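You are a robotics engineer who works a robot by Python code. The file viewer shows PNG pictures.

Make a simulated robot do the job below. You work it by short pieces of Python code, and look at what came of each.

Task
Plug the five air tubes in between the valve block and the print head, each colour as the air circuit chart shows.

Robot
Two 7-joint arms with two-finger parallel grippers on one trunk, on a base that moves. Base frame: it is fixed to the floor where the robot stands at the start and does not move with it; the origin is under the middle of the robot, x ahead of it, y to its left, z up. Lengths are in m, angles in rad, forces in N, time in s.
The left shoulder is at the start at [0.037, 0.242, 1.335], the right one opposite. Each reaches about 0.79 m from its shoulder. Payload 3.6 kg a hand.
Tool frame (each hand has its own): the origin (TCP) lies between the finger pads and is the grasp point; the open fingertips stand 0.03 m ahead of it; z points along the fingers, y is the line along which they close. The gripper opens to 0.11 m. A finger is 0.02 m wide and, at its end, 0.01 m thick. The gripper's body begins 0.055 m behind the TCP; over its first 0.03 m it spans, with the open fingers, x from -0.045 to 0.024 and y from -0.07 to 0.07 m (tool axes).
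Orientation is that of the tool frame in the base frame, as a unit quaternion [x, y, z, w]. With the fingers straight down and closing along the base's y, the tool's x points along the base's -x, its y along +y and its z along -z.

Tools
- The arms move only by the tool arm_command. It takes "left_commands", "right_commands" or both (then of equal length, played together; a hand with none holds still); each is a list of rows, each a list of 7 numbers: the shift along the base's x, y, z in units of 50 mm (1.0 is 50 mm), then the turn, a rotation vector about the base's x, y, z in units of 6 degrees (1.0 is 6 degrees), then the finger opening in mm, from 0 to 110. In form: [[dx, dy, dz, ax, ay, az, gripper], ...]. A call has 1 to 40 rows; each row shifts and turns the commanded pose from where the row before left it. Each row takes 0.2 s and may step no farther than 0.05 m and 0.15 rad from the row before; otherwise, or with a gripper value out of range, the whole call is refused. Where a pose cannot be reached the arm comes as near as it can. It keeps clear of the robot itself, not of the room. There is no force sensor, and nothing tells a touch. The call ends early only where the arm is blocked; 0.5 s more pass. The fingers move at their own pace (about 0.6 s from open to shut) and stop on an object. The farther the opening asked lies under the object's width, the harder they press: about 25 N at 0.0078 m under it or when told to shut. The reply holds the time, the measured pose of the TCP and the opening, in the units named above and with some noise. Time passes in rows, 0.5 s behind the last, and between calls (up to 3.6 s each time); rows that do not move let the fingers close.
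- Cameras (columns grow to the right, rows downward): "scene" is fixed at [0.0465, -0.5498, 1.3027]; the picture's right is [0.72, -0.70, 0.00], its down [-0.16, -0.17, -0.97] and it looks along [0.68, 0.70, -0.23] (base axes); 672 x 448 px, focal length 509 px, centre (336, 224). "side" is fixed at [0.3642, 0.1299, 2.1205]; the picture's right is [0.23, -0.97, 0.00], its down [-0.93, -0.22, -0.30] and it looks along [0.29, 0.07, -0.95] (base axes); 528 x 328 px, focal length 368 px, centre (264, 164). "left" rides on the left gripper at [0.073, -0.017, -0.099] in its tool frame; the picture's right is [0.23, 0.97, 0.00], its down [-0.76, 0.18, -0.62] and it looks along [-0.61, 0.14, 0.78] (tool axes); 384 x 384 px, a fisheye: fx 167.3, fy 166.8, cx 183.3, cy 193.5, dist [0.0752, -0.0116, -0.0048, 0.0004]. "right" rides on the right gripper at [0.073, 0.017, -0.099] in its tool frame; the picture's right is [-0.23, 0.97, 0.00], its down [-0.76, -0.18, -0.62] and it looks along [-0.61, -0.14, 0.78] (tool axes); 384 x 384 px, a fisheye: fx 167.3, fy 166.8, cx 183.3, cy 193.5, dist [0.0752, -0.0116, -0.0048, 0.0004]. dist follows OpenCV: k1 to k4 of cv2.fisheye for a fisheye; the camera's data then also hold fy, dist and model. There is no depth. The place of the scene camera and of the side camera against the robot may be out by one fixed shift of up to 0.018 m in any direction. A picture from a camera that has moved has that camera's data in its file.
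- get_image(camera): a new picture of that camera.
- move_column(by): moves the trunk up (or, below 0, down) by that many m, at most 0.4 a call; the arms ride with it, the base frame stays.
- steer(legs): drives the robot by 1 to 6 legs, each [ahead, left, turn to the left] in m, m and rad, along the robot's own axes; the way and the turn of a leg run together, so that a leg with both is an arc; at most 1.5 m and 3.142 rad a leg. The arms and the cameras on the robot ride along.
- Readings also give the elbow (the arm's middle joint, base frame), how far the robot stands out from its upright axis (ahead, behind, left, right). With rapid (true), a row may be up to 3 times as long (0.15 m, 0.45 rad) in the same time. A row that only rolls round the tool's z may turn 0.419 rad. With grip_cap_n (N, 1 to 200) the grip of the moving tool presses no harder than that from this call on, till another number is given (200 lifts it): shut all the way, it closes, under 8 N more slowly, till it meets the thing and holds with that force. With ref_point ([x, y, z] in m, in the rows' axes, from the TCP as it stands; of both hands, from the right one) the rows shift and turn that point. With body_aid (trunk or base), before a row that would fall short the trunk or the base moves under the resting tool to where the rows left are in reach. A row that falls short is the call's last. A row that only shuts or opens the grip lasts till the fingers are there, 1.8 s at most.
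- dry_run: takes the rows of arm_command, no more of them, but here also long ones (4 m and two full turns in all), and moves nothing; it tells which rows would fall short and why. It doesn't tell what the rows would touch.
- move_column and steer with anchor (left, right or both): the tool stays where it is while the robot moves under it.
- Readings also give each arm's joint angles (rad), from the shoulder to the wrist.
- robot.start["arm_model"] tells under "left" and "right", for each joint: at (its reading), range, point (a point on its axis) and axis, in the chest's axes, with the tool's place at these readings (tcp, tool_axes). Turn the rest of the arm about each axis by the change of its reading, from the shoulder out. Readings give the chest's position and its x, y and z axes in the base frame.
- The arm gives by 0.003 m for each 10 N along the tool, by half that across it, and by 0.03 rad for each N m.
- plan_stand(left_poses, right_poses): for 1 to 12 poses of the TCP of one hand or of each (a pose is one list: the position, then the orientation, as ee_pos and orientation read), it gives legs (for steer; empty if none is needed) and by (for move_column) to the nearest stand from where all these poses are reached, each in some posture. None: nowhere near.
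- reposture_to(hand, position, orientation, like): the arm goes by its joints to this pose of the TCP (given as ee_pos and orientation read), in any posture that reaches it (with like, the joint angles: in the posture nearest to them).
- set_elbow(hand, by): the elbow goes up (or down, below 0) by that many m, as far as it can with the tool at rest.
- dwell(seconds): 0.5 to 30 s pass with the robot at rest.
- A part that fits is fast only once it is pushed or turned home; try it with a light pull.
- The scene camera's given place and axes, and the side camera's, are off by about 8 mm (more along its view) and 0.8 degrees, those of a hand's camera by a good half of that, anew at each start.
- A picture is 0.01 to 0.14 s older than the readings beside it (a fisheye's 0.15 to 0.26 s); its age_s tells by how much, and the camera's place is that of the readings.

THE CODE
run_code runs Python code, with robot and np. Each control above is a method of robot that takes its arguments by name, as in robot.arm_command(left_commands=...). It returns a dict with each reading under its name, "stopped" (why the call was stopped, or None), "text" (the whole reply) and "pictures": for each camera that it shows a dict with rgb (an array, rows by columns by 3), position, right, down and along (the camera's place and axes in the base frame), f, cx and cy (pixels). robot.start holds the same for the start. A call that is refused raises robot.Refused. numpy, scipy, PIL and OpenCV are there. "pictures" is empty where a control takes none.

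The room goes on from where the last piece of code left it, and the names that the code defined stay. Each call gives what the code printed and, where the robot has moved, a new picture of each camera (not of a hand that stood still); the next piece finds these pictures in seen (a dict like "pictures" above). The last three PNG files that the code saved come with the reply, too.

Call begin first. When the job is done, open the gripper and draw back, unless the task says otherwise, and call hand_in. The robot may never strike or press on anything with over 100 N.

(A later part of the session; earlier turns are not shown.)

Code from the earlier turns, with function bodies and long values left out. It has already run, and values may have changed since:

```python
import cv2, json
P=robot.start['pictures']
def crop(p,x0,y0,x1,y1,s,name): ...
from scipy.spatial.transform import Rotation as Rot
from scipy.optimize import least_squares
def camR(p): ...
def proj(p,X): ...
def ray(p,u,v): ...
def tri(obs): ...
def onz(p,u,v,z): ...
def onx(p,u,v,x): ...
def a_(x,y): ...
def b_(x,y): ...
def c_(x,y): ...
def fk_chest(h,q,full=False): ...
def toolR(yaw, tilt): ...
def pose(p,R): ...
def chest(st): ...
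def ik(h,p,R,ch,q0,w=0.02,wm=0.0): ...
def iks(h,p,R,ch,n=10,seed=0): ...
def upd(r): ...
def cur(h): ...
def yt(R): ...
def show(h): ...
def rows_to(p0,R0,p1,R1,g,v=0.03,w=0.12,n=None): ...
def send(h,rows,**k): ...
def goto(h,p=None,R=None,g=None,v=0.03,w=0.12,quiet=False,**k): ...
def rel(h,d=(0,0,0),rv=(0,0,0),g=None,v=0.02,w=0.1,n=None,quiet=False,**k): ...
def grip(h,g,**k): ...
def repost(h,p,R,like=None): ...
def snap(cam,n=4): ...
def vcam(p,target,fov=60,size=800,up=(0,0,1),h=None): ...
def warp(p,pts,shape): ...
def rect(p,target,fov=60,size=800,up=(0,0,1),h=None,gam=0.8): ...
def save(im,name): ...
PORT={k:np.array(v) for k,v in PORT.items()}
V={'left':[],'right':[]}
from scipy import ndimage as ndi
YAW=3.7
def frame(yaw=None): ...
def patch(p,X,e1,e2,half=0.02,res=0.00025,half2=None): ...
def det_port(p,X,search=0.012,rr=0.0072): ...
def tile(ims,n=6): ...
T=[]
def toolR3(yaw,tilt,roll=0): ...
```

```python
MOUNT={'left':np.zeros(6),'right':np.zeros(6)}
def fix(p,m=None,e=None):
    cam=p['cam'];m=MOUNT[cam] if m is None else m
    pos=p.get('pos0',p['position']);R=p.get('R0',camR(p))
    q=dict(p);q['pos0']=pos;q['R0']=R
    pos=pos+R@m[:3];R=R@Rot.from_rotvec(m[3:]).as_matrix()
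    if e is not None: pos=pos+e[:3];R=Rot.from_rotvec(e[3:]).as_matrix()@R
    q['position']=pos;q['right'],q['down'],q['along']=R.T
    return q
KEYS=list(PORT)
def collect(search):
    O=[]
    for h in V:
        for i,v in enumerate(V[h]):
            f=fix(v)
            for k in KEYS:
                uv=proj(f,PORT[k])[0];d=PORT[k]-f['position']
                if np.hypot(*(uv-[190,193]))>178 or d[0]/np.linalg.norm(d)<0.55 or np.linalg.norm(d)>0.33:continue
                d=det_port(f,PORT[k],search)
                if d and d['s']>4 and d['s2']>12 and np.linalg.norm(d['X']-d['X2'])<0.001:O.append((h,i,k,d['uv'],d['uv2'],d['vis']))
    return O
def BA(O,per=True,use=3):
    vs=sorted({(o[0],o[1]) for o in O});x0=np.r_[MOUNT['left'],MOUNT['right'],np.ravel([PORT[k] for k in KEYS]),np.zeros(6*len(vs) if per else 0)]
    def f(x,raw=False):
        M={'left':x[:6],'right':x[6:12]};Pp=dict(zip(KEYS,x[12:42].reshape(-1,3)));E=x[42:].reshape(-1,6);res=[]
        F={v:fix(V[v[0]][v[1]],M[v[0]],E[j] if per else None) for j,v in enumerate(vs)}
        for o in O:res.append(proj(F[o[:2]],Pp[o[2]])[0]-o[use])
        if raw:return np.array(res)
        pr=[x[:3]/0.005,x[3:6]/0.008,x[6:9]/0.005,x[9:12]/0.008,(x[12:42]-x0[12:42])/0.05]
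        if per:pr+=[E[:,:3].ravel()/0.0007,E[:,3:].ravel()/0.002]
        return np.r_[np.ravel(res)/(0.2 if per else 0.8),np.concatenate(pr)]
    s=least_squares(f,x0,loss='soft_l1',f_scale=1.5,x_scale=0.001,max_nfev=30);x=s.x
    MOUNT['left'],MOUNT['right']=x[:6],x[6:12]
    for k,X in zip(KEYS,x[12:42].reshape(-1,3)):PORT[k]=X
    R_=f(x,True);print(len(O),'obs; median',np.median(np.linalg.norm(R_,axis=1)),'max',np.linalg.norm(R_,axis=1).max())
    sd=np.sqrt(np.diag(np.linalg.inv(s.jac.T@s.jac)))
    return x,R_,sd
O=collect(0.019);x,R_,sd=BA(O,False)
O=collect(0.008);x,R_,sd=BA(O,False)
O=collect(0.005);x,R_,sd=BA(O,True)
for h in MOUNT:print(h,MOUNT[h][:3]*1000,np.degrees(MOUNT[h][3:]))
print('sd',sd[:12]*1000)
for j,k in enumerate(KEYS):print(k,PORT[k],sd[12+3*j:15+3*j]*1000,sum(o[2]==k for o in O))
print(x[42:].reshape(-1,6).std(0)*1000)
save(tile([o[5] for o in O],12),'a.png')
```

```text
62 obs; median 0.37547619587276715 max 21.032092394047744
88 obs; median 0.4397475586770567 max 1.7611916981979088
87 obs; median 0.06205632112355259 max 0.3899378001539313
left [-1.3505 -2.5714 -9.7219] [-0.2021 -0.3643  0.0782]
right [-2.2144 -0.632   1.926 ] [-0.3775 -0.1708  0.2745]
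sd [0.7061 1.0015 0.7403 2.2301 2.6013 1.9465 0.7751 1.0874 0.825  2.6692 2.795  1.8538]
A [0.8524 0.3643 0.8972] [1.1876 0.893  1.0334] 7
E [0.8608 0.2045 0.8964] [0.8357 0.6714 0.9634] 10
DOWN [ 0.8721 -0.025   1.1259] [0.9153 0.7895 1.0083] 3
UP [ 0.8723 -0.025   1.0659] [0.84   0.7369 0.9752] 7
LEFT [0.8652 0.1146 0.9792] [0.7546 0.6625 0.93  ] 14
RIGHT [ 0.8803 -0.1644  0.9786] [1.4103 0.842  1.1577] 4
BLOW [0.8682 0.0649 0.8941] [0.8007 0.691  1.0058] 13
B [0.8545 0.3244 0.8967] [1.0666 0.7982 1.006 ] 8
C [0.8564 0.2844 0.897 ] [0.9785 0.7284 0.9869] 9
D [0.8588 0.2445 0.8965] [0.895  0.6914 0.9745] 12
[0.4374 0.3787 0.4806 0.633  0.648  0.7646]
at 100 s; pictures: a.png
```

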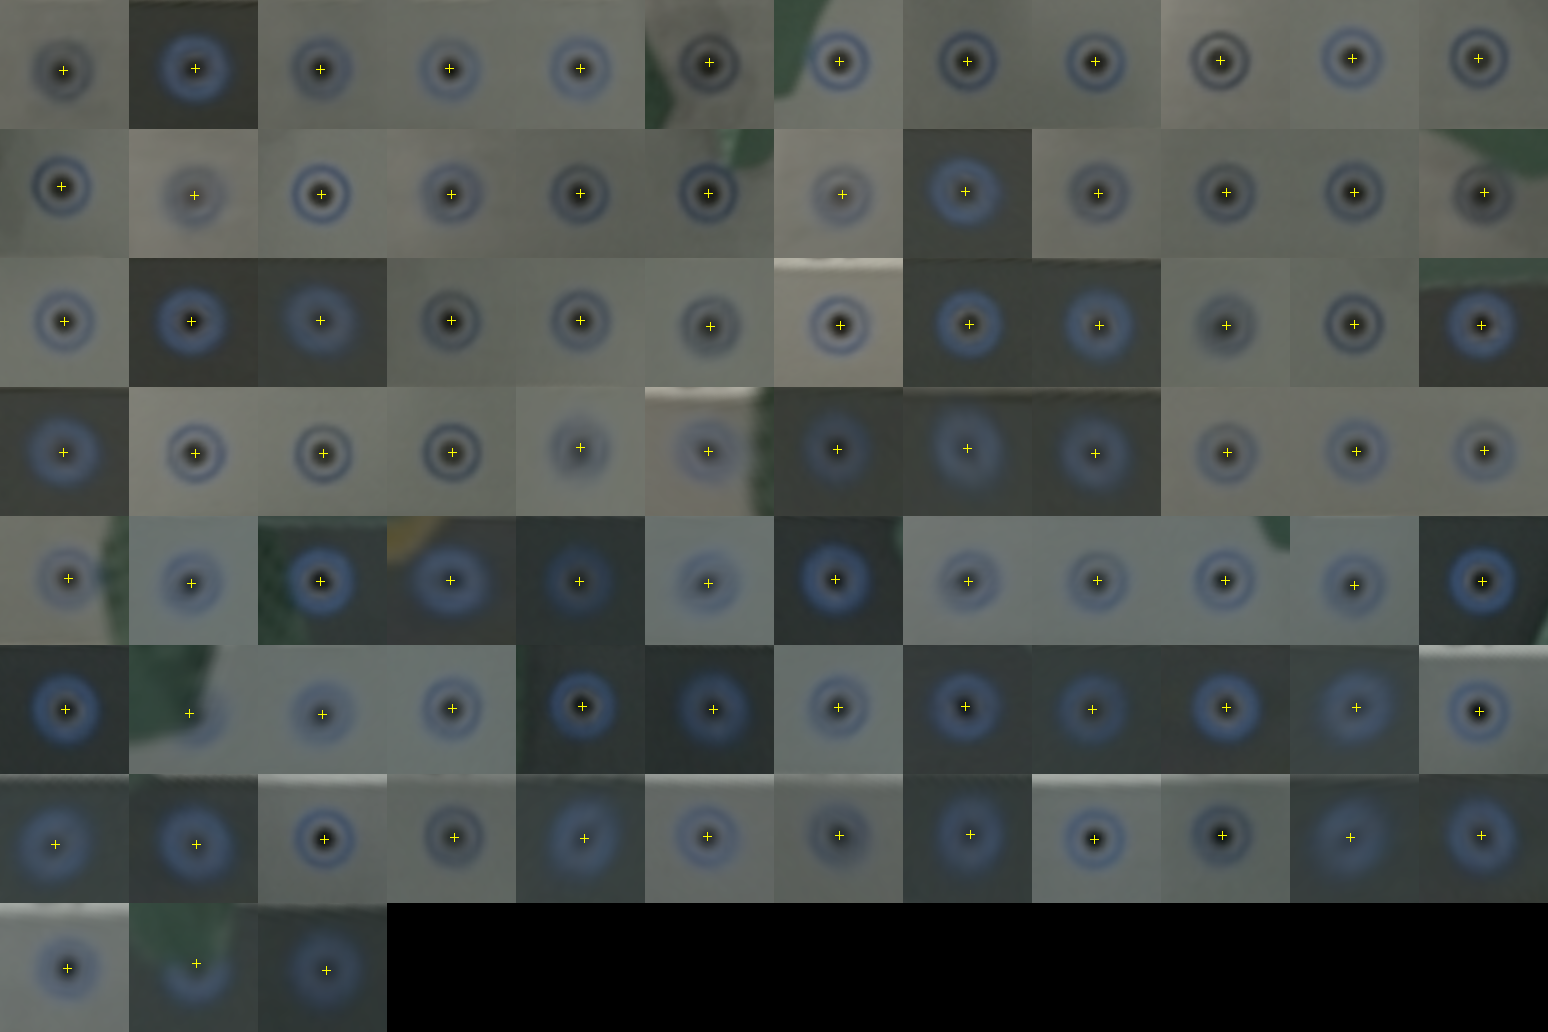

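```python
YAW=3.05
vs=sorted({(o[0],o[1]) for o in O});E_=dict(zip(vs,x[42:].reshape(-1,6)))
FV={h:[fix(v,None,E_.get((h,i))) for i,v in enumerate(V[h])] for h in V}
def blobs(p,col):
    im=p['f32'];R,G,B=im[...,0],im[...,1],im[...,2]
    s={'red':R-np.maximum(G,B),'yellow':np.minimum(R,G)-B}[col]
    m=ndi.binary_opening(s>35,np.ones((5,5)));lab,n=ndi.label(m);out=[]
    for i in range(1,n+1):
        mm=ndi.binary_dilation(lab==i,iterations=1);w=np.clip(s,0,60)*mm
        if mm.sum()>40:cy,cx=ndi.center_of_mass(w);out.append((cx,cy))
    return out
obs={}
for h in FV:
    for i,f in enumerate(FV[h]):
        for col in('red','yellow'):
            for u,v in blobs(f,col):
                if np.hypot(u-190,v-193)>172 or v>190:continue
                X=onz(f,u,v,0.86)
                for k,X0 in dict(r1=(0.705,0.052),r2=(0.738,0.033),y1=(0.778,-0.068),y2=(0.803,-0.093)).items():
                    if k[0]==col[0] and np.hypot(*(X[:2]-X0))<0.018:obs.setdefault(k,[]).append((f,u,v))
for k,o in obs.items():
    X,e=tri(o);print(k,len(o),X,np.abs(e).mean())
# fixed cameras
sc={'A':a_(679,606),'B':a_(735,623),'C':a_(794,641),'D':a_(854,660),'E':a_(918,679),'DOWN':b_(480,302),'UP':b_(473,455),'LEFT':b_(178,597),'RIGHT':b_(803,750),'BLOW':b_(267,810)}
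sd_={'A':c_(632,365),'E':c_(812,390),'DOWN':c_(1128,321),'UP':c_(1108,355),'LEFT':c_(925,371),'RIGHT':c_(1258,425),'BLOW':c_(965,418)}
ex={'scene':{'r2':b_(115,1000),'y2':b_(485,1058),'y1':b_(386,1058),'r1':b_(28,1012)},'side':{'r2':c_(965,572),'y2':c_(1115,535),'y1':c_(1084,558),'r1':c_(938,601)}}
PX=dict(PORT);PX.update({k:tri(o)[0] for k,o in obs.items()})
for cam,d in(('scene',sc),('side',sd_)):
    p=dict(P[cam],cam=cam);d=dict(d,**ex[cam])
    f=lambda m:np.r_[np.ravel([proj(fix(p,m),PX[k])[0]-o[1:] for k,o in d.items() if k in PX])/0.4,m[:3]/0.015,m[3:]/0.015]
    s=least_squares(f,np.zeros(6),x_scale=0.001);MOUNT[cam]=s.x;print(cam,s.x,np.abs(f(s.x)[:-6]).mean()*0.4)
def top(p,c,z,half=0.05,res=0.0002,yaw=0,half2=None,gam=0.8):
    n,l,u=frame(yaw);im=patch(p,np.array([c[0],c[1],z]),-l,-n,half,res,half2)
    return (255*(np.clip(im,0,255)/255)**gam).astype(np.uint8)
c=PX['r2'];save(tile([top(f,c,c[2],yaw=55) for f in (FV['right'][0],FV['right'][1],FV['right'][3],FV['left'][7],FV['left'][8],FV['right'][11])],3),'a.png')
```

```text
r2 6 [0.7348 0.0326 0.8605] 0.2833333333333334
y1 10 [ 0.7724 -0.0665  0.86  ] 0.18
y2 12 [ 0.7979 -0.0917  0.8601] 0.15416666666666667
r1 1 [0.699  0.8551 0.2001] 0.0
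scene [ 0.3712 -0.4052  0.1596 -0.4231 -0.2318  0.42  ] 15.555519456799018
side [ 0.79    0.0191  0.1529  0.003  -0.646  -0.0314] 10.494731393318316
at 100 s; pictures: a.png
```

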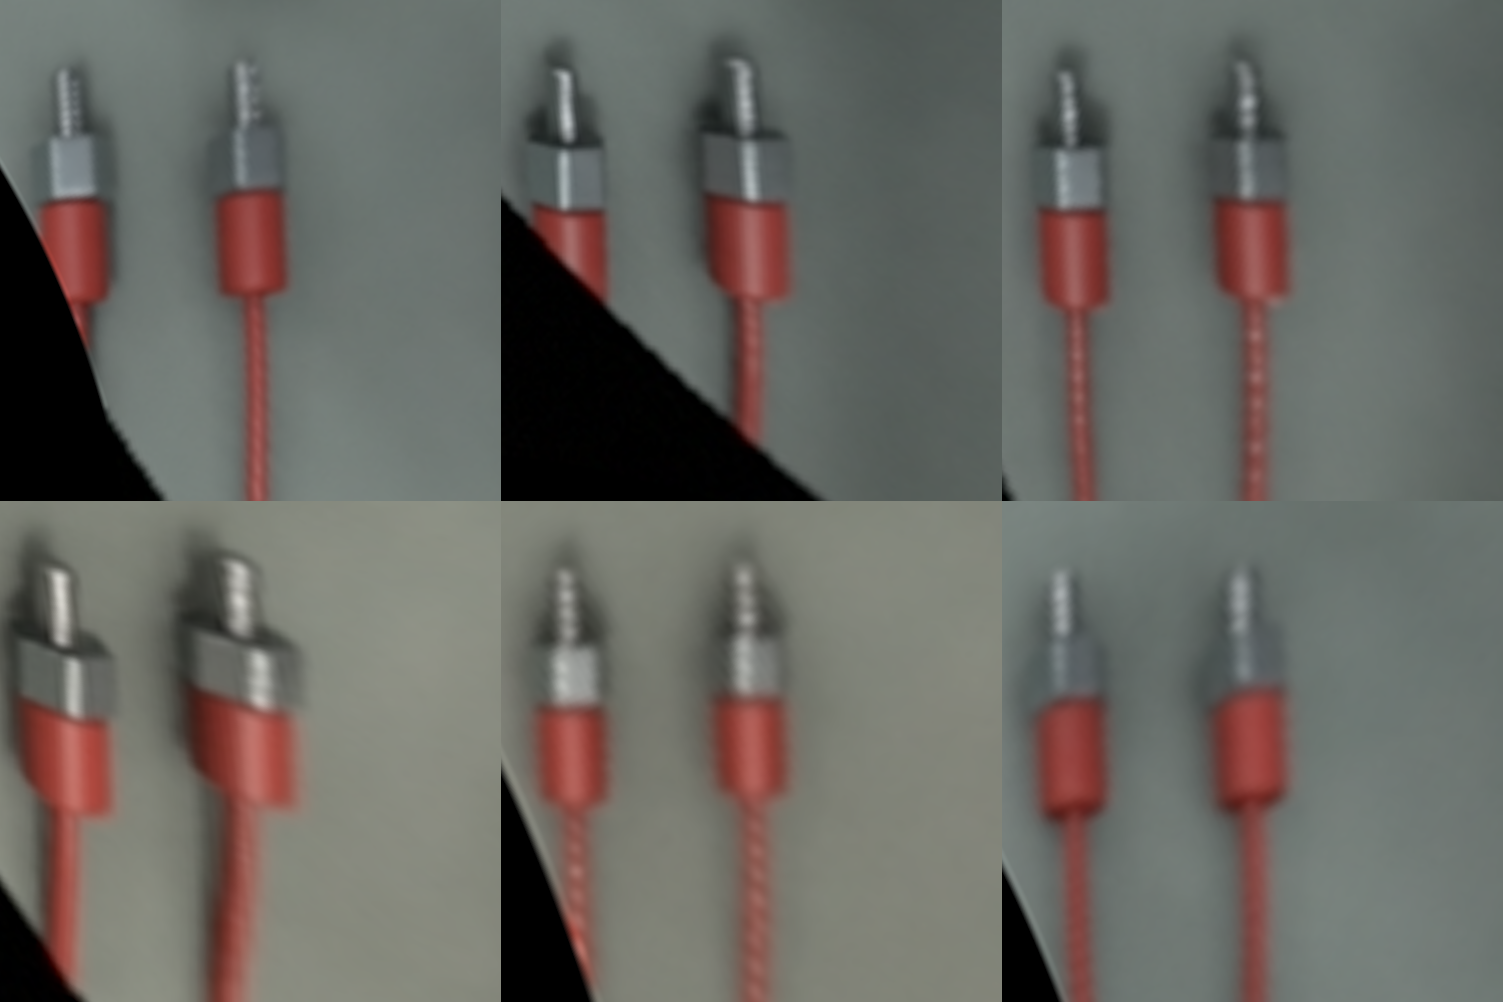

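```python
del PX['r1']
for cam,d in(('scene',sc),('side',sd_)):
    p=dict(P[cam],cam=cam);d=dict(d,**ex[cam])
    f=lambda m:np.r_[np.ravel([proj(fix(p,m),PX[k])[0]-o[1:] for k,o in d.items() if k in PX])/0.4,m[:3]/0.015,m[3:]/0.015]
    s=least_squares(f,np.zeros(6),x_scale=0.001);MOUNT[cam]=s.x;print(cam,s.x,np.abs(f(s.x)[:-6]).mean()*0.4)
S=fix(dict(P['scene'],cam='scene'));D=fix(dict(P['side'],cam='side'))
n_,l_,u_=frame()
def bench(X,o='A'):d=X-PORT[o];return np.array([d@n_,d@l_,d[2]])
for n,o in dict(chartBR=[a_(497,700),c_(572,455)],chartTR=[a_(703,151),c_(568,160)],chartTL=[a_(229,88),c_(47,83)],chartBL=[a_(46,540),c_(126,382)],Aled=[a_(700,396),c_(628,292)],base=[b_(860,1078),c_(1243,470)]).items():
    X,e=tri(o);print(n,X,bench(X),e)
for n,(u,v) in dict(edgeL=(160,236),edgeM=(295,259),edgeR=(447,285)).items(): print(n,onz(D,u,v,0.853))
# hands look at each other
goto('left',(0.70,0.30,1.02),toolR(-60,50),110)
goto('right',(0.72,0.08,1.0),toolR(3,33),14)
a=fix(snap('left'));b=fix(snap('right'))
save(rect(a,cur('right')[0]+[-0.05,0,0.05],70,900),'a.png')
save(rect(b,cur('right')[0]+cur('right')[1][:,2]*0.015,40,900),'b.png')
```

```text
scene [ 0.0062  0.0113 -0.0146  0.0122 -0.0081 -0.0023] 0.12410510532579185
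side [-0.0107  0.0012  0.0005 -0.0155  0.0171  0.0107] 0.506172573935271
chartBR [0.7671 0.4044 0.8572] [-0.083   0.0446 -0.0399] [array([ 0.1, -0. ]), array([-0.,  0.])]
chartTR [0.915  0.4138 1.118 ] [0.0652 0.0461 0.2208] [array([-0.1,  0. ]), array([ 0.1, -0.1])]
chartTL [0.8869 0.8231 1.1204] [0.0589 0.4563 0.2232] [array([ 0.5, -0.1]), array([-0.3,  0.3])]
chartBL [0.7444 0.8221 0.8559] [-0.0835  0.4629 -0.0413] [array([ 0.6, -0.1]), array([-0.3,  0.3])]
Aled [0.8693 0.3653 1.0033] [0.0169 0.0001 0.1061] [array([ 0.1, -0. ]), array([-0.,  0.])]
base [ 0.8875 -0.1934  0.8583] [ 0.0054 -0.5587 -0.0388] [array([ 0.2, -0. ]), array([-0.1,  0. ])]
edgeL [0.4081 0.4933 0.853 ]
edgeM [0.4334 0.0331 0.853 ]
edgeR [ 0.4607 -0.4712  0.853 ]
left [0.6986 0.2974 1.0216] yaw,tilt,roll -60.08 50.22 -0.08 grip 0.1099 q [ 1.39  1.17 -1.54  2.05  1.74 -0.64 -0.12] elb [0.43 0.63 1.19]
!! off by [-0.0002 -0.0038  0.0021]
time_s: 104.9
left_ee_pos: [0.6972, 0.2988, 1.0212]
left_orientation: [0.455, 0.783, -0.213, 0.367]
left_grip_width: 0.1099
left_joint angles: [1.429, 1.176, -1.58, 2.059, 1.752, -0.632, -0.12]
left_elbow: [0.4238, 0.628, 1.1961]
right_ee_pos: [0.7198, 0.0762, 1.0021]
right_orientation: [-0.027, 0.959, 0.006, 0.282]
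right_grip_width: 0.0139
right_joint angles: [1.346, 0.358, -1.436, 1.902, 1.351, 
right [0.7198 0.0762 1.0021] yaw,tilt,roll 3.16 32.77 -0.21 grip 0.0139 q [ 1.35  0.36 -1.44  1.9   1.35 -1.96  2.05] elb [ 0.57 -0.21  1.14]
at 109 s; pictures: scene, right, left, side, a.png, b.png
```

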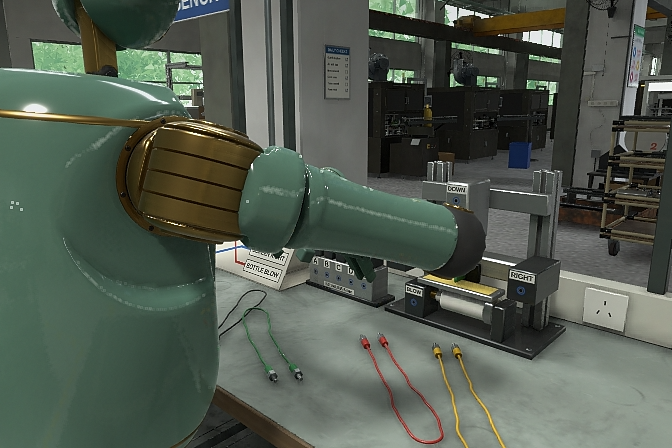

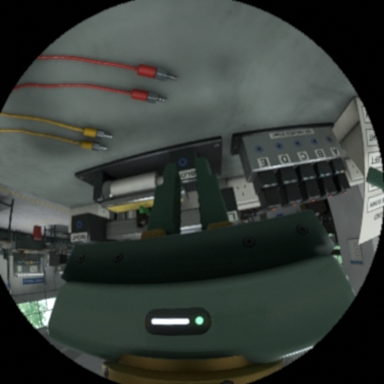

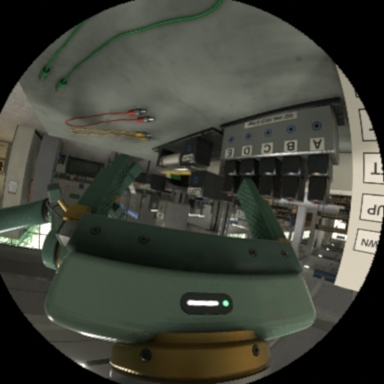

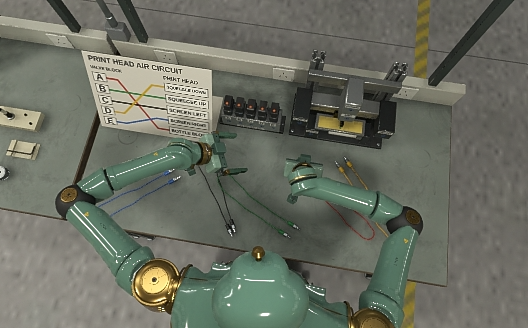

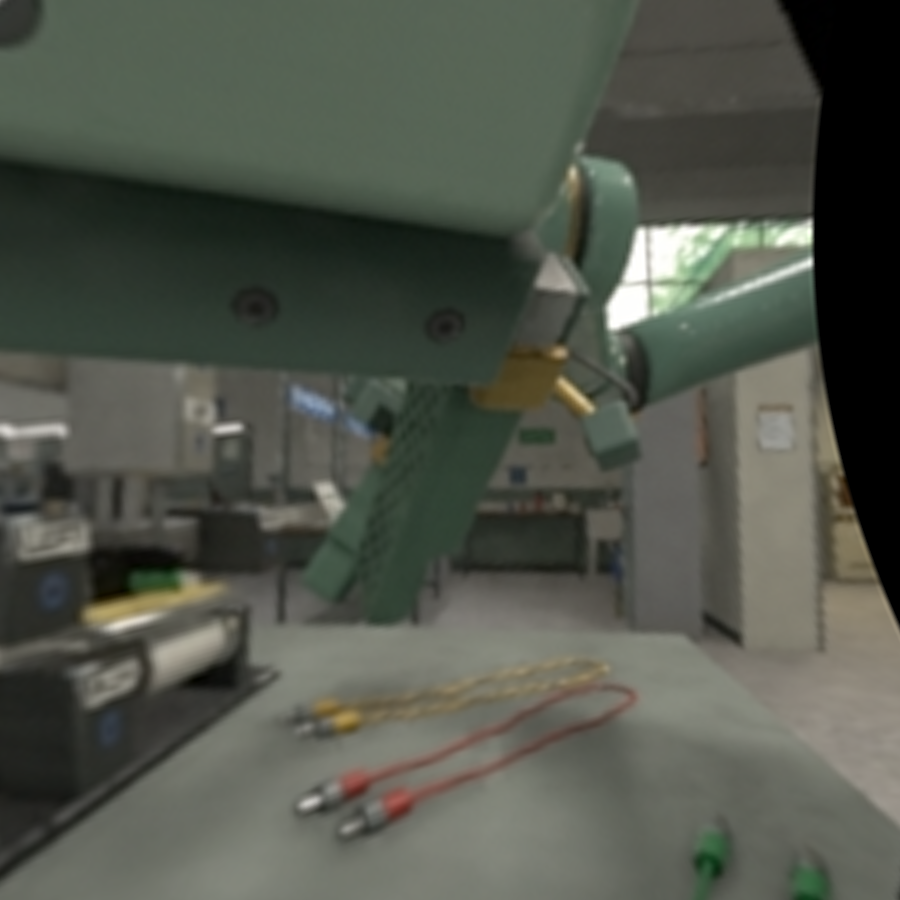

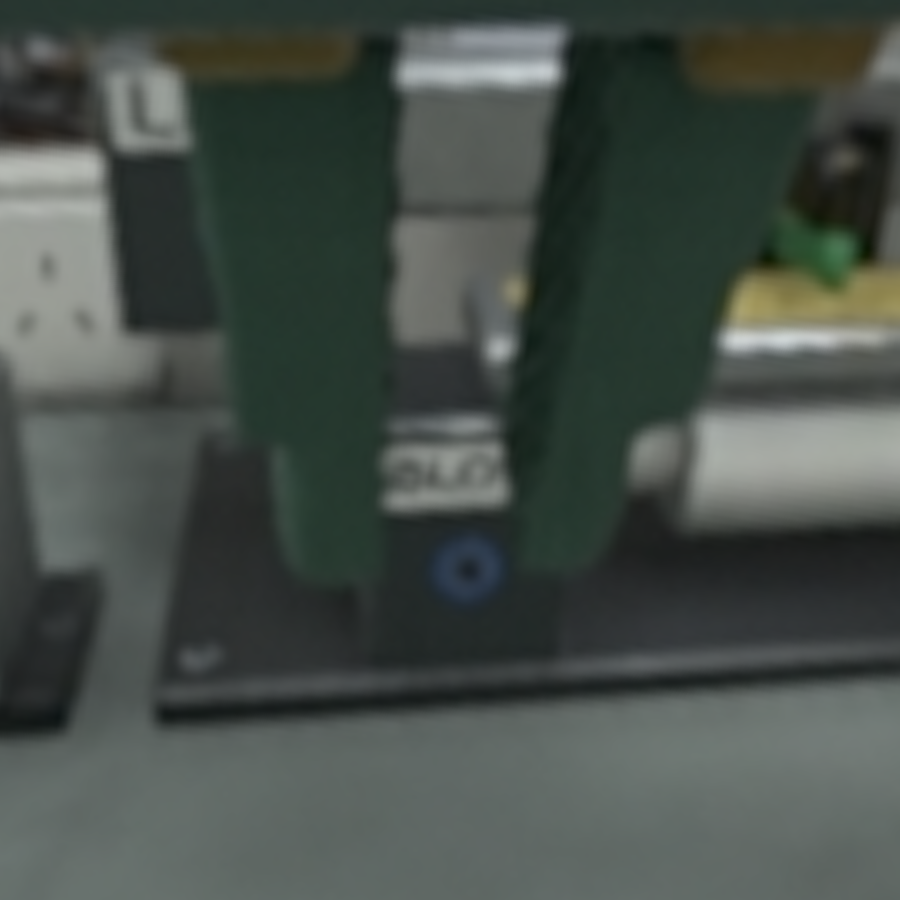

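```python
goto('left',(0.70,0.25,1.08),toolR(-70,60),110)
a=fix(snap('left'));b=fix(snap('right'))
def drawpts(v,pts,col=(255,255,0),closed=True):
    uv=proj(v,np.array(pts));cv2.polylines(v['rgb'],[np.round(uv*16).astype(np.int32)],closed,col,1,cv2.LINE_AA,4)
def tcp_of(p): return p['tcp']
def drawfing(v,T,R,w):
    for sg in(1,-1):
        drawpts(v,[T+R@[x,sg*w/2,z] for x,z in((0.01,-0.03),(0.01,0.03),(-0.01,0.03),(-0.01,-0.03))],(255,255,0) if sg>0 else (255,0,255),False)
T,R=cur('right')
v=rect(a,T+[-0.05,0,0.06],60,1000);drawfing(v,T,R,0.014)
drawpts(v,[T+R@[x,0.06,z] for x,z in((0.024,-0.055),(-0.045,-0.055),(-0.045,-0.085),(0.024,-0.085))]);save(v,'a.png')
v=rect(b,T+R[:,2]*0.015,40,900,gam=0.5);drawfing(v,T,R,0.014);save(v,'b.png')
```

```text
left [0.7031 0.2485 1.0788] yaw,tilt,roll -70.13 59.82 -0.25 grip 0.1099 q [ 1.42  1.09 -1.44  2.01  2.09 -0.66 -0.42] elb [0.45 0.62 1.19]
at 114 s; pictures: scene, left, side, a.png, b.png
```

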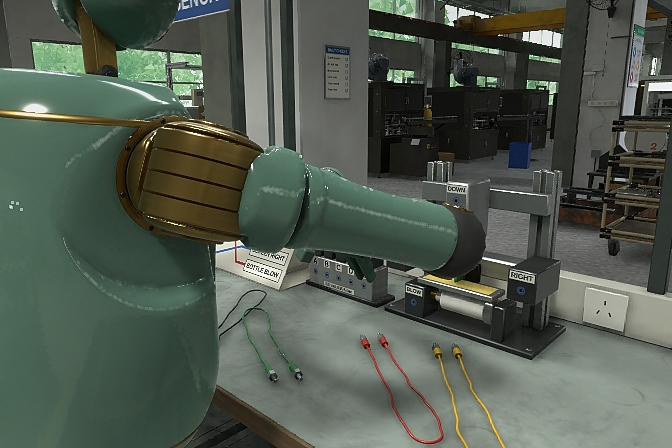

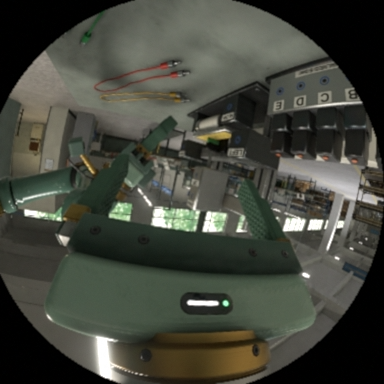

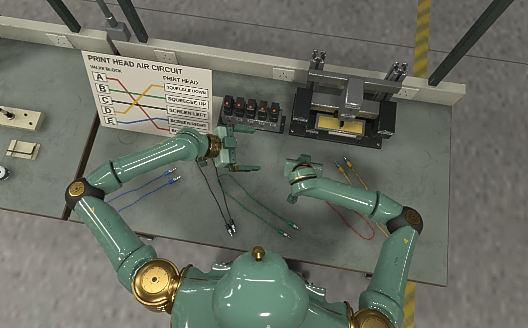

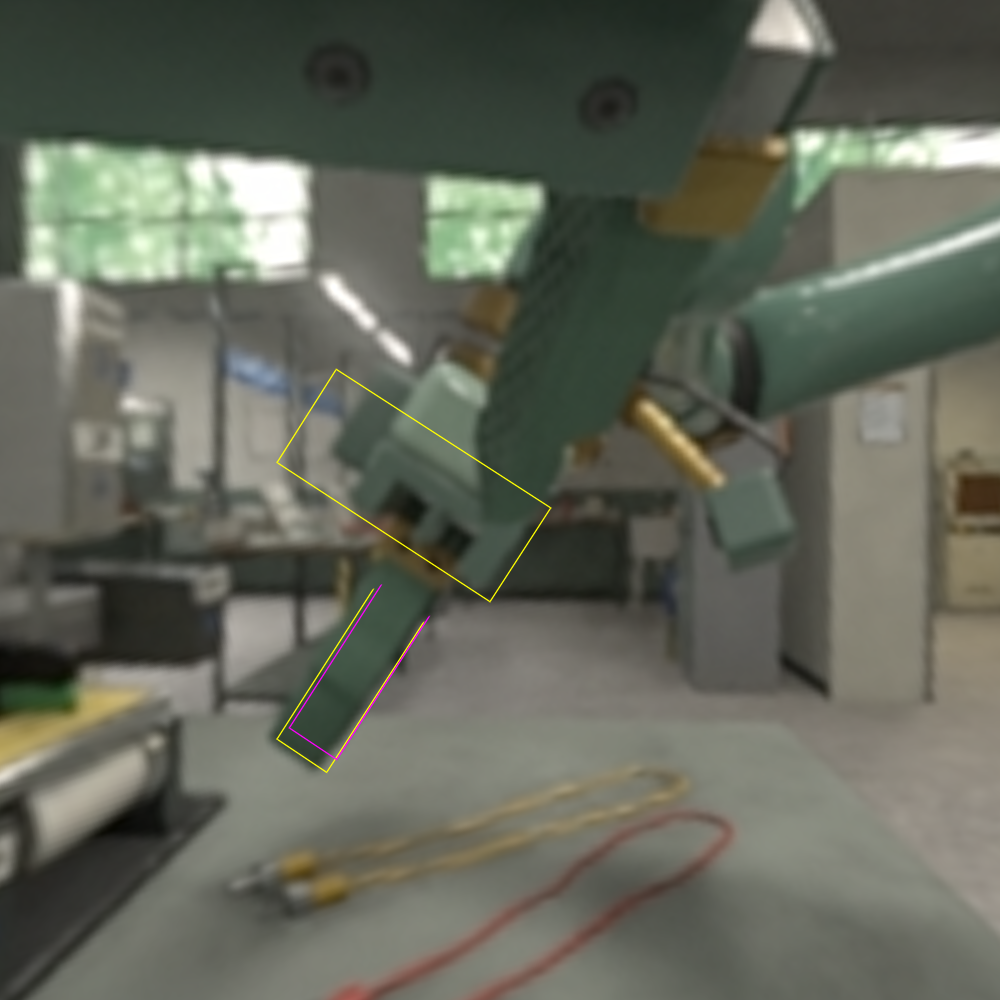

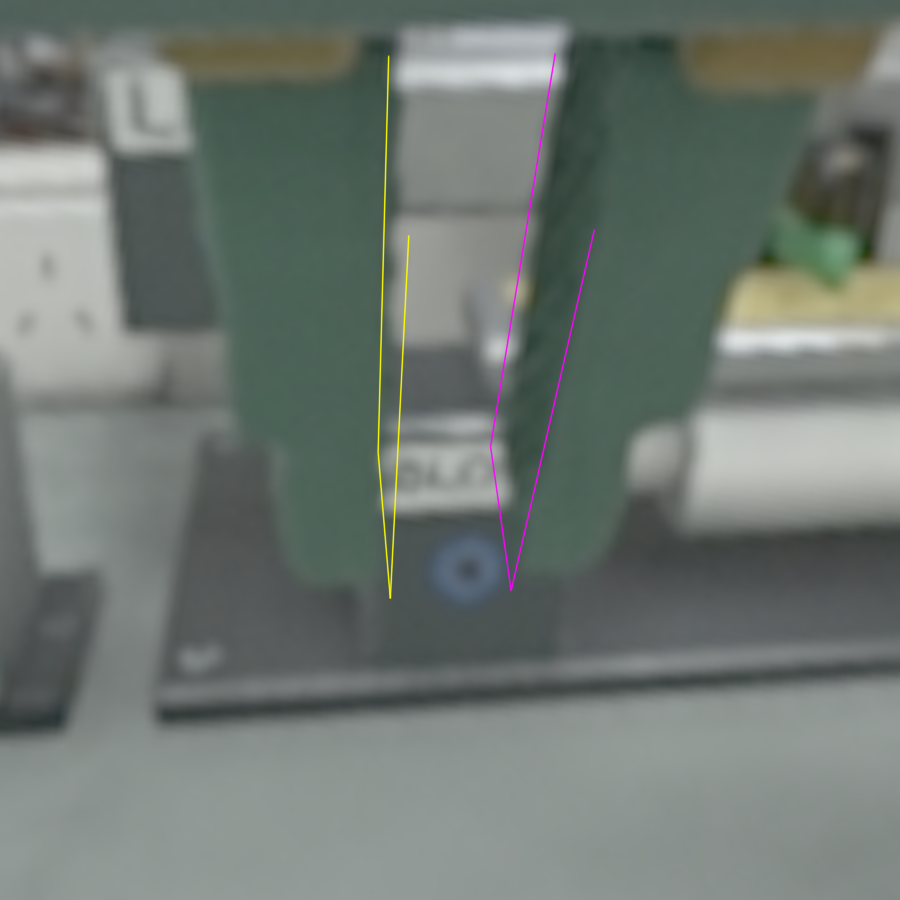

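```python
NOM={}
for h in V:
    Ps=[];Rs=[]
    for v in V[h]:
        T,R=v['tcp'];Ps.append(R.T@(v['position']-T));Rs.append(R.T@camR(v))
    Rm=Rot.from_matrix(Rs).mean().as_matrix();NOM[h]=(np.mean(Ps,0),Rm);print(h,NOM[h][0],np.std(Ps,0),Rm.T)
def toolcam(h,m=None):
    p={k:V[h][0][k] for k in('f','fy','cx','cy','dist','model','cam')};p['position']=NOM[h][0];p['right'],p['down'],p['along']=NOM[h][1].T
    return fix(p,m)
def tcpof(f):
    R=f['R0']@NOM[f['cam']][1].T;return f['pos0']-R@NOM[f['cam']][0],R
MEAN={h:np.mean([v['f32'] for v in V[h]],0) for h in V}
SCR={}
for h,g in dict(left=[(95,230),(144,240),(252,252),(284,254)],right=[(81,258),(118,258),(249,242),(302,230)]).items():
    tc=toolcam(h);tc['f32']=MEAN[h];tc['rgb']=MEAN[h];SCR[h]=[];T=[]
    for u,v in g:
        X=onx(tc,u,v,0.02)
        im=patch(tc,X,np.array([0,1.,0]),np.array([0,0,1.]),0.004,0.0001);gr=im[...,1]-im[...,0]
        w=np.clip(np.median(gr)*0.8-gr,0,None);cy,cx=ndi.center_of_mass(w);X=X+np.array([0,cx-40,cy-40])*0.0001
        SCR[h].append(proj(tc,X)[0]);print(h,X*1000)
def BA2(O,use=3):
    vs=sorted({(o[0],o[1]) for o in O});x0=np.r_[MOUNT['left'],MOUNT['right'],np.ravel([PORT[k] for k in KEYS]),0.02,-0.064,0.025,0.043,np.zeros(6*len(vs))]
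    def f(x,raw=False):
        M={'left':x[:6],'right':x[6:12]};Pp=dict(zip(KEYS,x[12:42].reshape(-1,3)));E=x[46:].reshape(-1,6);res=[]
        F={v:fix(V[v[0]][v[1]],M[v[0]],E[j]) for j,v in enumerate(vs)}
        for o in O:res.append(proj(F[o[:2]],Pp[o[2]])[0]-o[use])
        sx,sz,a,b=x[42:46];rs=[proj(toolcam(h,M[h]),[[sx,y,sz] for y in(-b,-a,a,b)])-SCR[h] for h in M]
        if raw:return np.array(res),np.array(rs)
        pr=[x[:3]/0.005,x[3:6]/0.008,x[6:9]/0.005,x[9:12]/0.008,E[:,:3].ravel()/0.0006,E[:,3:].ravel()/0.0015,np.ravel(rs)/0.3,[(Pp[k][2]-Pp['A'][2])/0.0001 for k in 'BCDE'],[(Pp['LEFT'][2]-Pp['RIGHT'][2])/0.0001]]
        return np.r_[np.ravel(res)/0.15,np.concatenate(pr)]
    s=least_squares(f,x0,loss='soft_l1',f_scale=1.5,x_scale=0.001,max_nfev=30);x=s.x
    MOUNT['left'],MOUNT['right']=x[:6],x[6:12]
    for k,X in zip(KEYS,x[12:42].reshape(-1,3)):PORT[k]=X
    R_,rs=f(x,True);print(len(O),'obs; median',np.median(np.linalg.norm(R_,axis=1)),rs.ravel())
    return x,np.sqrt(np.diag(np.linalg.inv(s.jac.T@s.jac)))
x2,sd=BA2(O)
for h in V:print(h,MOUNT[h][:3]*1000,np.degrees(MOUNT[h][3:]),toolcam(h)['position'])
print('sd',sd[:12]*1000,x2[42:46])
for j,k in enumerate(KEYS):print(k,PORT[k],bench(PORT[k]),sd[12+3*j:15+3*j]*1000)
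```

```text
left [ 0.0727 -0.0172 -0.0993] [0.0007 0.0007 0.001 ] [[ 0.2275  0.9738  0.    ]
 [-0.7617  0.178  -0.623 ]
 [-0.6067  0.1417  0.7822]]
right [ 0.0732  0.0175 -0.0989] [0.001  0.0008 0.0008] [[-0.2272  0.9739 -0.0001]
 [-0.7615 -0.1777 -0.6234]
 [-0.6071 -0.1416  0.7819]]
left [ 20.     -45.5517 -64.2459]
left [ 20.     -24.2026 -64.2861]
left [ 20.      27.7811 -64.5094]
left [ 20.      49.1491 -64.5314]
right [ 20.     -47.048  -63.8248]
right [ 20.     -25.536  -63.8923]
right [ 20.      26.6774 -64.034 ]
right [ 20.      48.0637 -64.1207]
87 obs; median 0.05783838110712679 [-0.0401  0.0328 -0.0158  0.0691 -0.0094 -0.0884 -0.049  -0.0297  0.005   0.0771 -0.06    0.0486 -0.0415 -0.0047 -0.0245 -0.0991]
left [ -2.3338  -2.8635 -10.0128] [-0.2053 -0.4463 -0.0287] [ 0.0804 -0.0214 -0.1053]
right [-3.3069 -0.2997  1.5442] [-0.4436 -0.2034  0.1853] [ 0.0733  0.0141 -0.0975]
sd [0.388  0.7971 0.6043 1.5953 1.8871 1.0025 0.3012 0.796  0.6003 1.6817 1.9023 0.9425] [ 0.0221 -0.0657  0.0252  0.0459]
A [0.8531 0.3633 0.8966] [0. 0. 0.] [0.9149 0.5888 0.8037]
E [0.8606 0.2031 0.8965] [-0.001  -0.1604 -0.    ] [0.7071 0.3048 0.8028]
DOWN [ 0.8719 -0.0261  1.1263] [-0.002  -0.3898  0.2298] [0.7421 0.3895 0.8175]
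UP [ 0.872  -0.0262  1.0664] [-0.0018 -0.39    0.1698] [0.6824 0.3552 0.7956]
LEFT [0.865  0.1134 0.9795] [-0.0014 -0.2502  0.0829] [0.6315 0.3    0.7838]
RIGHT [ 0.8798 -0.1654  0.9795] [-0.0015 -0.5294  0.0829] [0.8861 0.5016 0.789 ]
BLOW [0.8679 0.0635 0.8945] [-0.0011 -0.3002 -0.0021] [0.6621 0.3191 0.8339]
B [0.8546 0.3231 0.8965] [-0.0006 -0.0402 -0.0001] [0.8615 0.4717 0.8075]
C [0.8567 0.2831 0.8967] [-0.0006 -0.0803  0.0001] [0.8081 0.3832 0.8077]
D [0.8587 0.2431 0.8965] [-0.0008 -0.1203 -0.0001] [0.7512 0.3267 0.806 ]
at 114 s; pictures: none, as the robot has not moved
```

```python
for k,o in obs.items():
    if len(o)>2:print(k,tri([(fix(f),u,v) for f,u,v in o])[0])
def look(cam,n=4): return fix(snap(cam,n))
def grasp_pose(C,yaw,tilt=30,sF=0.006,dz=-0.001):
    R=toolR(yaw,tilt);f,l,u=frame(yaw);F=np.array(C)+sF*f+dz*u
    return F-0.03*R[:,2],R
def fine(h,p,R,g=None,tol=0.0012,**k):
    goto(h,p,R,g,quiet=True,**k)
    for i in range(2):
        upd(robot.dwell(seconds=0.5));p0,R0=cur(h)
        if np.linalg.norm(p0-p)<tol and Rot.from_matrix(R@R0.T).magnitude()<0.006:break
        goto(h,p,R,g,quiet=True)
    show(h)
def circ(c,ax,r,n=36):
    a=np.cross(ax,[0.1,0.2,1.]);a/=np.linalg.norm(a);b=np.cross(ax,a);t=np.linspace(0,2*np.pi,n,endpoint=False)
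    return c+r*(np.outer(np.cos(t),a)+np.outer(np.sin(t),b))
PARTS=[(-0.010,0.010,0.0068),(0.010,0.022,0.0072),(0.022,0.0375,0.003)]
def drawplug(v,C,ax,col=(255,255,0)):
    for a,b,r in PARTS:
        uv=proj(v,np.r_[circ(C+a*ax,ax,r),circ(C+b*ax,ax,r)]).astype(np.float32)
        hl=cv2.convexHull(uv);cv2.polylines(v['rgb'],[np.round(hl*16).astype(np.int32)],True,col,1,cv2.LINE_AA,4)
def viewplug(p,C,ax,width=0.08,size=600,up=(0,0,1),gam=0.7,draw=True):
    v=rect(p,C+ax*0.012,2*np.degrees(np.arctan(width/2/np.linalg.norm(C-p['position']))),size,up=up,gam=gam)
    if draw:drawplug(v,C,ax)
    return v
ZP=0.860
C=np.array([0.7348,0.0318,ZP]);yaw=56.5
goto('left',(0.66,0.36,1.08),toolR(-20,40),110,quiet=True)
T,R=grasp_pose(C,yaw)
goto('right',T+[0,0,0.08],R,26)
fine('right',T+[0,0,0.025],R,26)
b=look('right');v=viewplug(b,C,frame(yaw)[0],0.1,800);save(v,'a.png');save(top(b,C,ZP,yaw=yaw,res=0.000125),'b.png')
```

```text
r2 [0.7346 0.0311 0.8601]
y1 [ 0.772  -0.0681  0.8601]
y2 [ 0.7977 -0.0935  0.8603]
right [0.7297 0.0231 0.9636] yaw,tilt,roll 56.63 30.36 0.38 grip 0.0261 q [ 1.23  0.67 -1.32  1.82  1.52 -1.28  0.48] elb [ 0.52 -0.3   1.13]
!! off by [-0.004   0.0003  0.0008]
time_s: 119.2
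left_ee_pos: [0.6576, 0.3605, 1.0818]
left_orientation: [0.164, 0.925, -0.059, 0.337]
left_grip_width: 0.1099
left_joint angles: [1.625, 1.319, -1.534, 2.435, 1.381, -1.283, 1.255]
left_elbow: [0.392, 0.6463, 1.2244]
right_ee_pos: [0.7258, 0.0246, 0.9108]
right_orientation: [-0.456, 0.851, 0.118, 0.232]
right_grip_width: 0.0261
right_joint angles: [1.126, 0.641, -1.346, 1.763, 1.381,
right [0.728  0.0227 0.9106] yaw,tilt,roll 56.78 30.21 0.55 grip 0.0261 q [ 1.13  0.64 -1.34  1.74  1.41 -1.18  0.41] elb [ 0.51 -0.29  1.1 ]
at 124 s; pictures: scene, right, left, side, a.png, b.png
```

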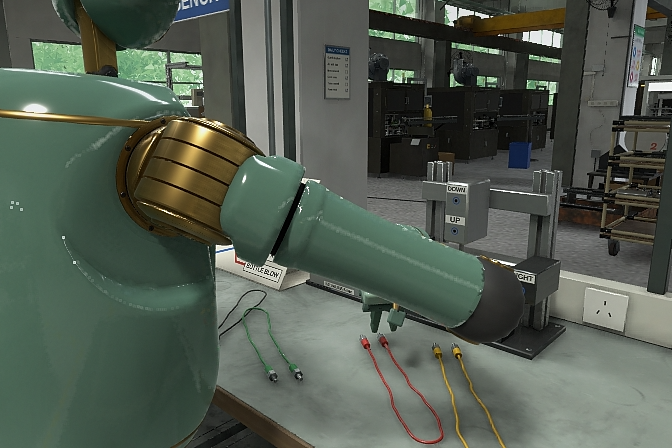

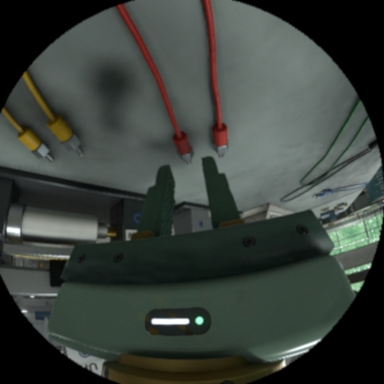

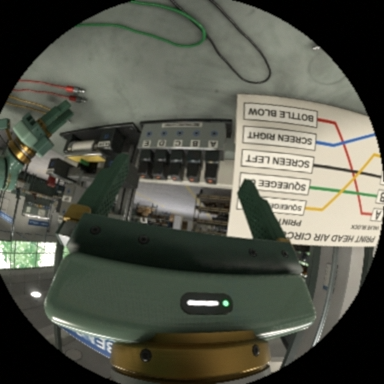

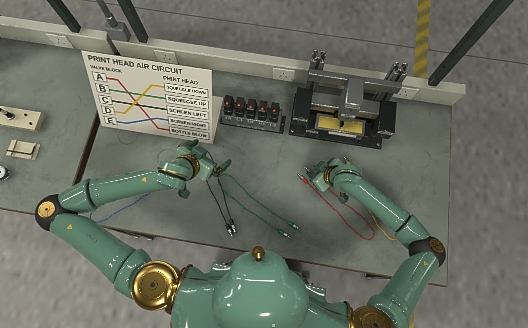

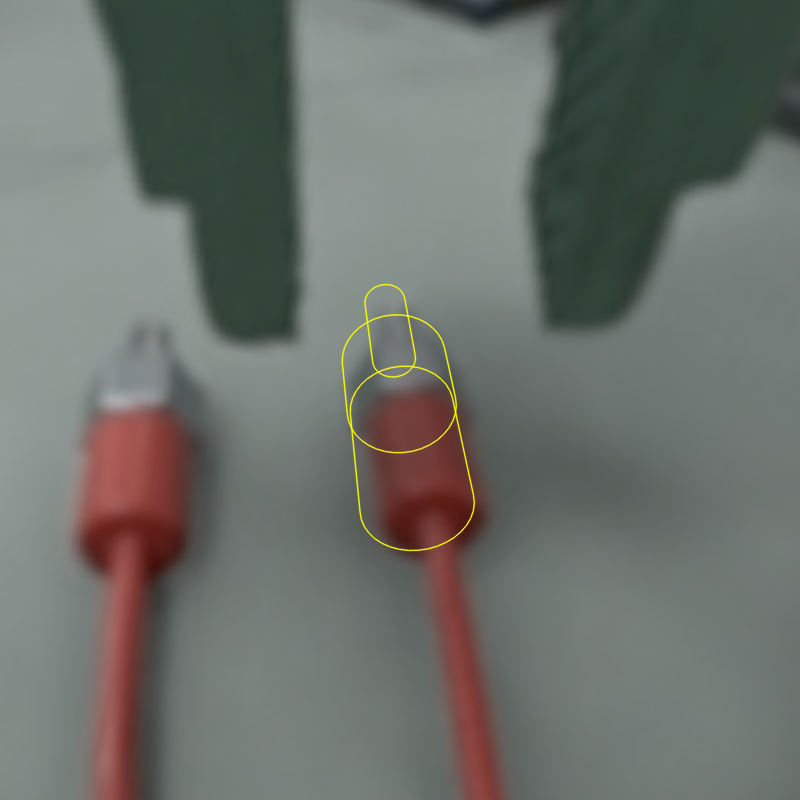

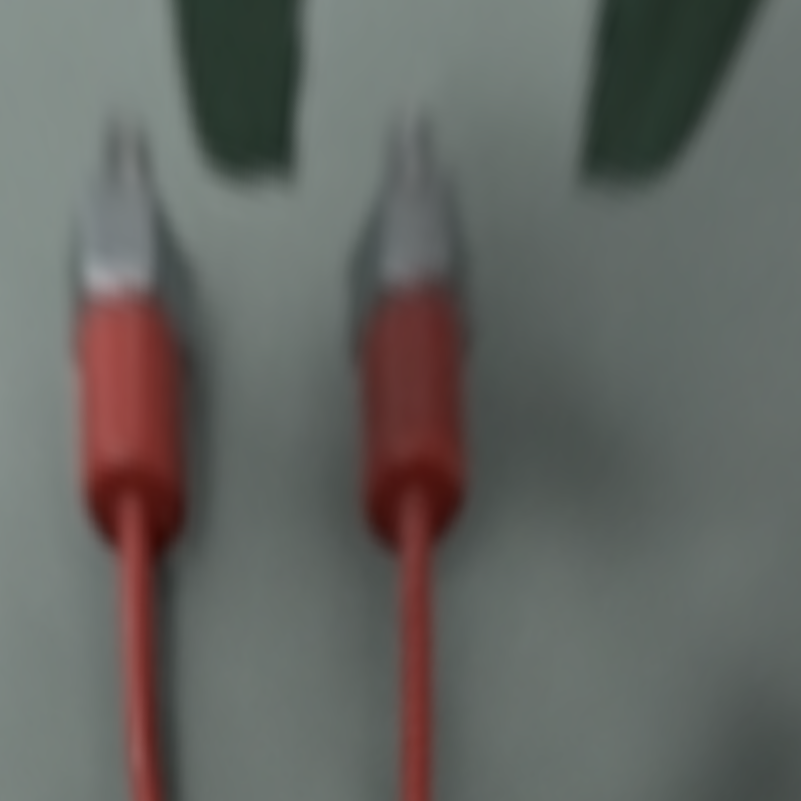

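```python
f,l,u=frame(yaw);C=C-0.0018*l-0.0012*f
T,R=grasp_pose(C,yaw)
goto('right',T+[0,0,0.008],R,26,v=0.006)
upd(robot.dwell(seconds=0.5));show('right');print('target',T)
goto('right',T+[0,0,0.001],R,26,v=0.003)
b=look('right');show('right');print(tcpof(b)[0]);v=viewplug(b,C,frame(yaw)[0],0.08,800);drawfing(v,*tcpof(b),0.026);save(v,'a.png')
a=look('left');v=viewplug(a,C,frame(yaw)[0],0.15,800);drawfing(v,*tcpof(b),0.026);save(v,'b.png')
```

```text
right [0.7294 0.0241 0.8918] yaw,tilt,roll 56.21 29.98 0.02 grip 0.0261 q [ 1.1   0.62 -1.35  1.71  1.36 -1.15  0.39] elb [ 0.51 -0.29  1.09]
right [0.7295 0.024  0.892 ] yaw,tilt,roll 56.21 29.98 0.02 grip 0.0261 q [ 1.1   0.62 -1.35  1.71  1.36 -1.15  0.39] elb [ 0.51 -0.29  1.09]
target [0.7307 0.0223 0.885 ]
right [0.7307 0.022  0.8872] yaw,tilt,roll 56.71 29.9 -0.48 grip 0.0261 q [ 1.09  0.62 -1.35  1.69  1.36 -1.14  0.36] elb [ 0.51 -0.29  1.09]
right [0.731  0.0221 0.8868] yaw,tilt,roll 56.74 29.95 -0.38 grip 0.0261 q [ 1.09  0.62 -1.35  1.69  1.36 -1.14  0.36] elb [ 0.51 -0.29  1.09]
[0.7333 0.0213 0.8869]
at 130 s; pictures: scene, right, side, a.png, b.png
```

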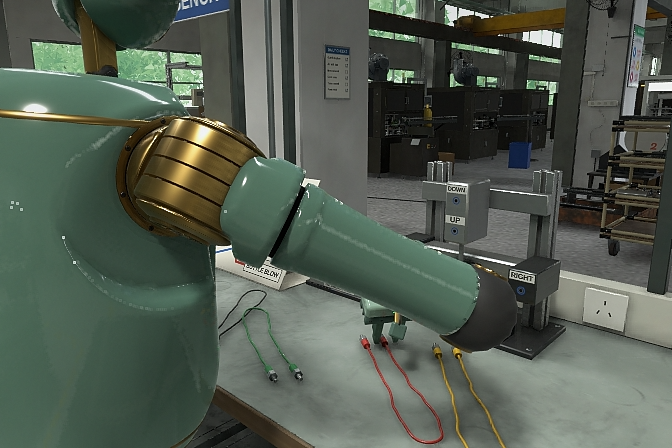

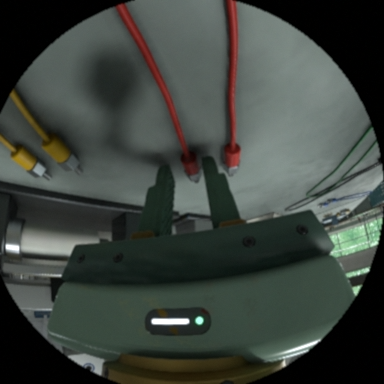

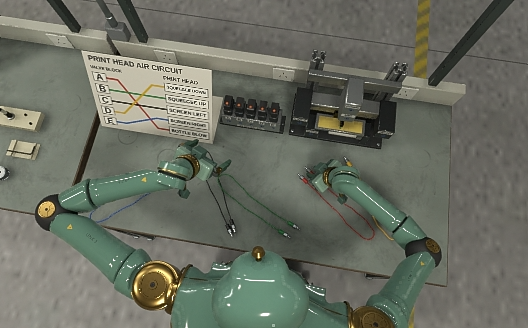

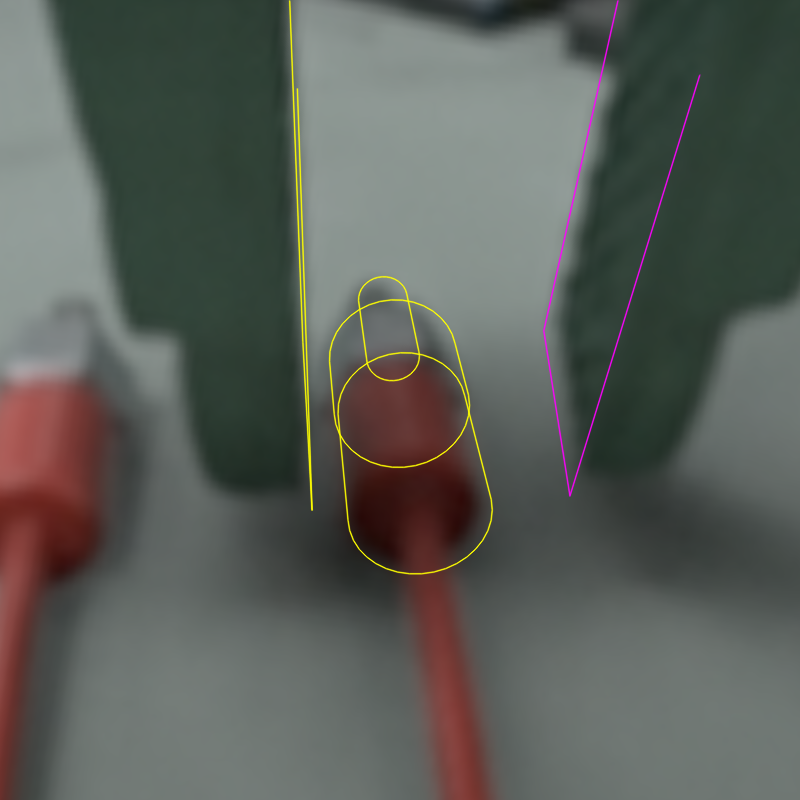

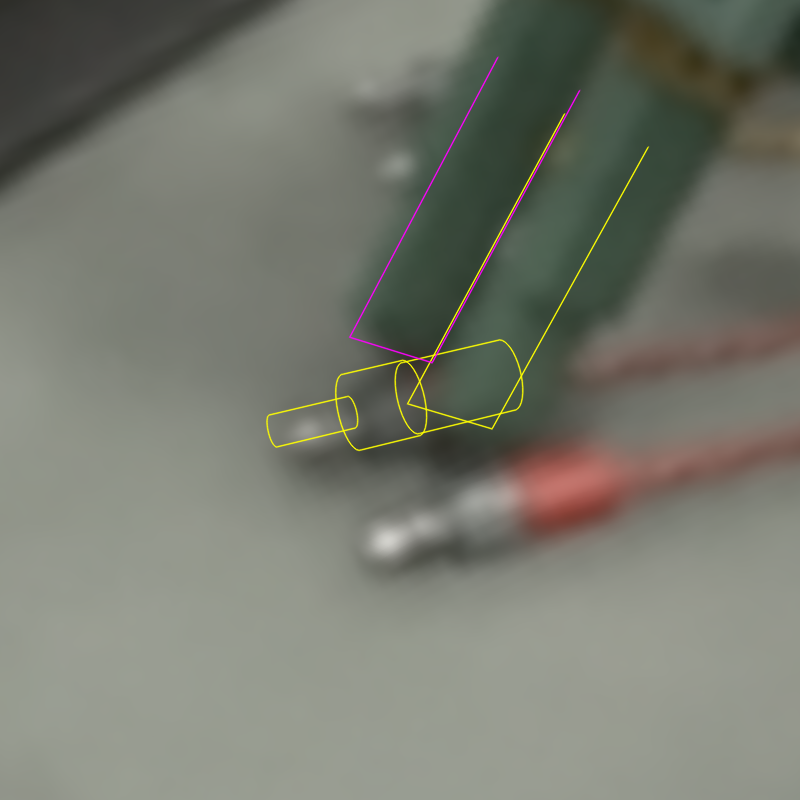

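```python
PARTS=[(-0.010,0.010,0.006),(0.010,0.022,0.0068),(0.022,0.0375,0.003)]
rel('right',(0,0,-0.002));upd(robot.dwell(seconds=0.5));show('right')
b0=look('right')
grip('right',0);rel('right',n=2)
b1=look('right');Tg,Rg=cur('right')
rel('right',(0,0,0.06),v=0.01)
b2=look('right');show('right')
Ct=Rg.T@(C-Tg);axt=Rg.T@frame(yaw)[0];print(Ct,axt)
def intool(b):
    tc=toolcam(b['cam']);tc['f32']=b['f32'];tc['rgb']=b['rgb'];return tc
def viewhand(b,Ct,axt,draw=True,size=500,width=0.05):
    return viewplug(intool(b),Ct,axt,width,size,up=(-0.5,0,-0.866),gam=0.6,draw=draw)['rgb']
save(tile([viewhand(b,Ct,axt,d) for d in(True,False) for b in(b0,b1,b2)],3),'a.png')
```

```text
right [0.7332 0.0212 0.8848] yaw,tilt,roll 56.7 30.0 -0.53 grip 0.0261 q [ 1.09  0.62 -1.35  1.69  1.35 -1.13  0.36] elb [ 0.51 -0.29  1.09]
right [0.7332 0.0213 0.8848] yaw,tilt,roll 56.74 29.95 -0.38 grip 0.0261 q [ 1.09  0.62 -1.35  1.69  1.35 -1.13  0.36] elb [ 0.51 -0.29  1.09]
right [0.7327 0.0209 0.8852] yaw,tilt,roll 56.33 29.96 -0.54 grip 0.0121 q [ 1.08  0.62 -1.35  1.69  1.35 -1.13  0.36] elb [ 0.51 -0.29  1.08]
right [0.7326 0.0209 0.8852] yaw,tilt,roll 56.45 30.0 -0.47 grip 0.0121 q [ 1.08  0.62 -1.35  1.69  1.35 -1.13  0.36] elb [ 0.51 -0.29  1.08]
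right [0.7316 0.0225 0.9433] yaw,tilt,roll 56.33 29.96 -0.54 grip 0.0121 q [ 1.19  0.65 -1.33  1.79  1.47 -1.26  0.46] elb [ 0.52 -0.3   1.11]
right [0.732  0.0228 0.9432] yaw,tilt,roll 56.45 30.0 -0.47 grip 0.0121 q [ 1.19  0.65 -1.33  1.79  1.47 -1.26  0.45] elb [ 0.52 -0.3   1.12]
[0.0047 0.0025 0.0264] [-0.866   0.0008  0.5   ]
at 140 s; pictures: scene, right, side, a.png
```

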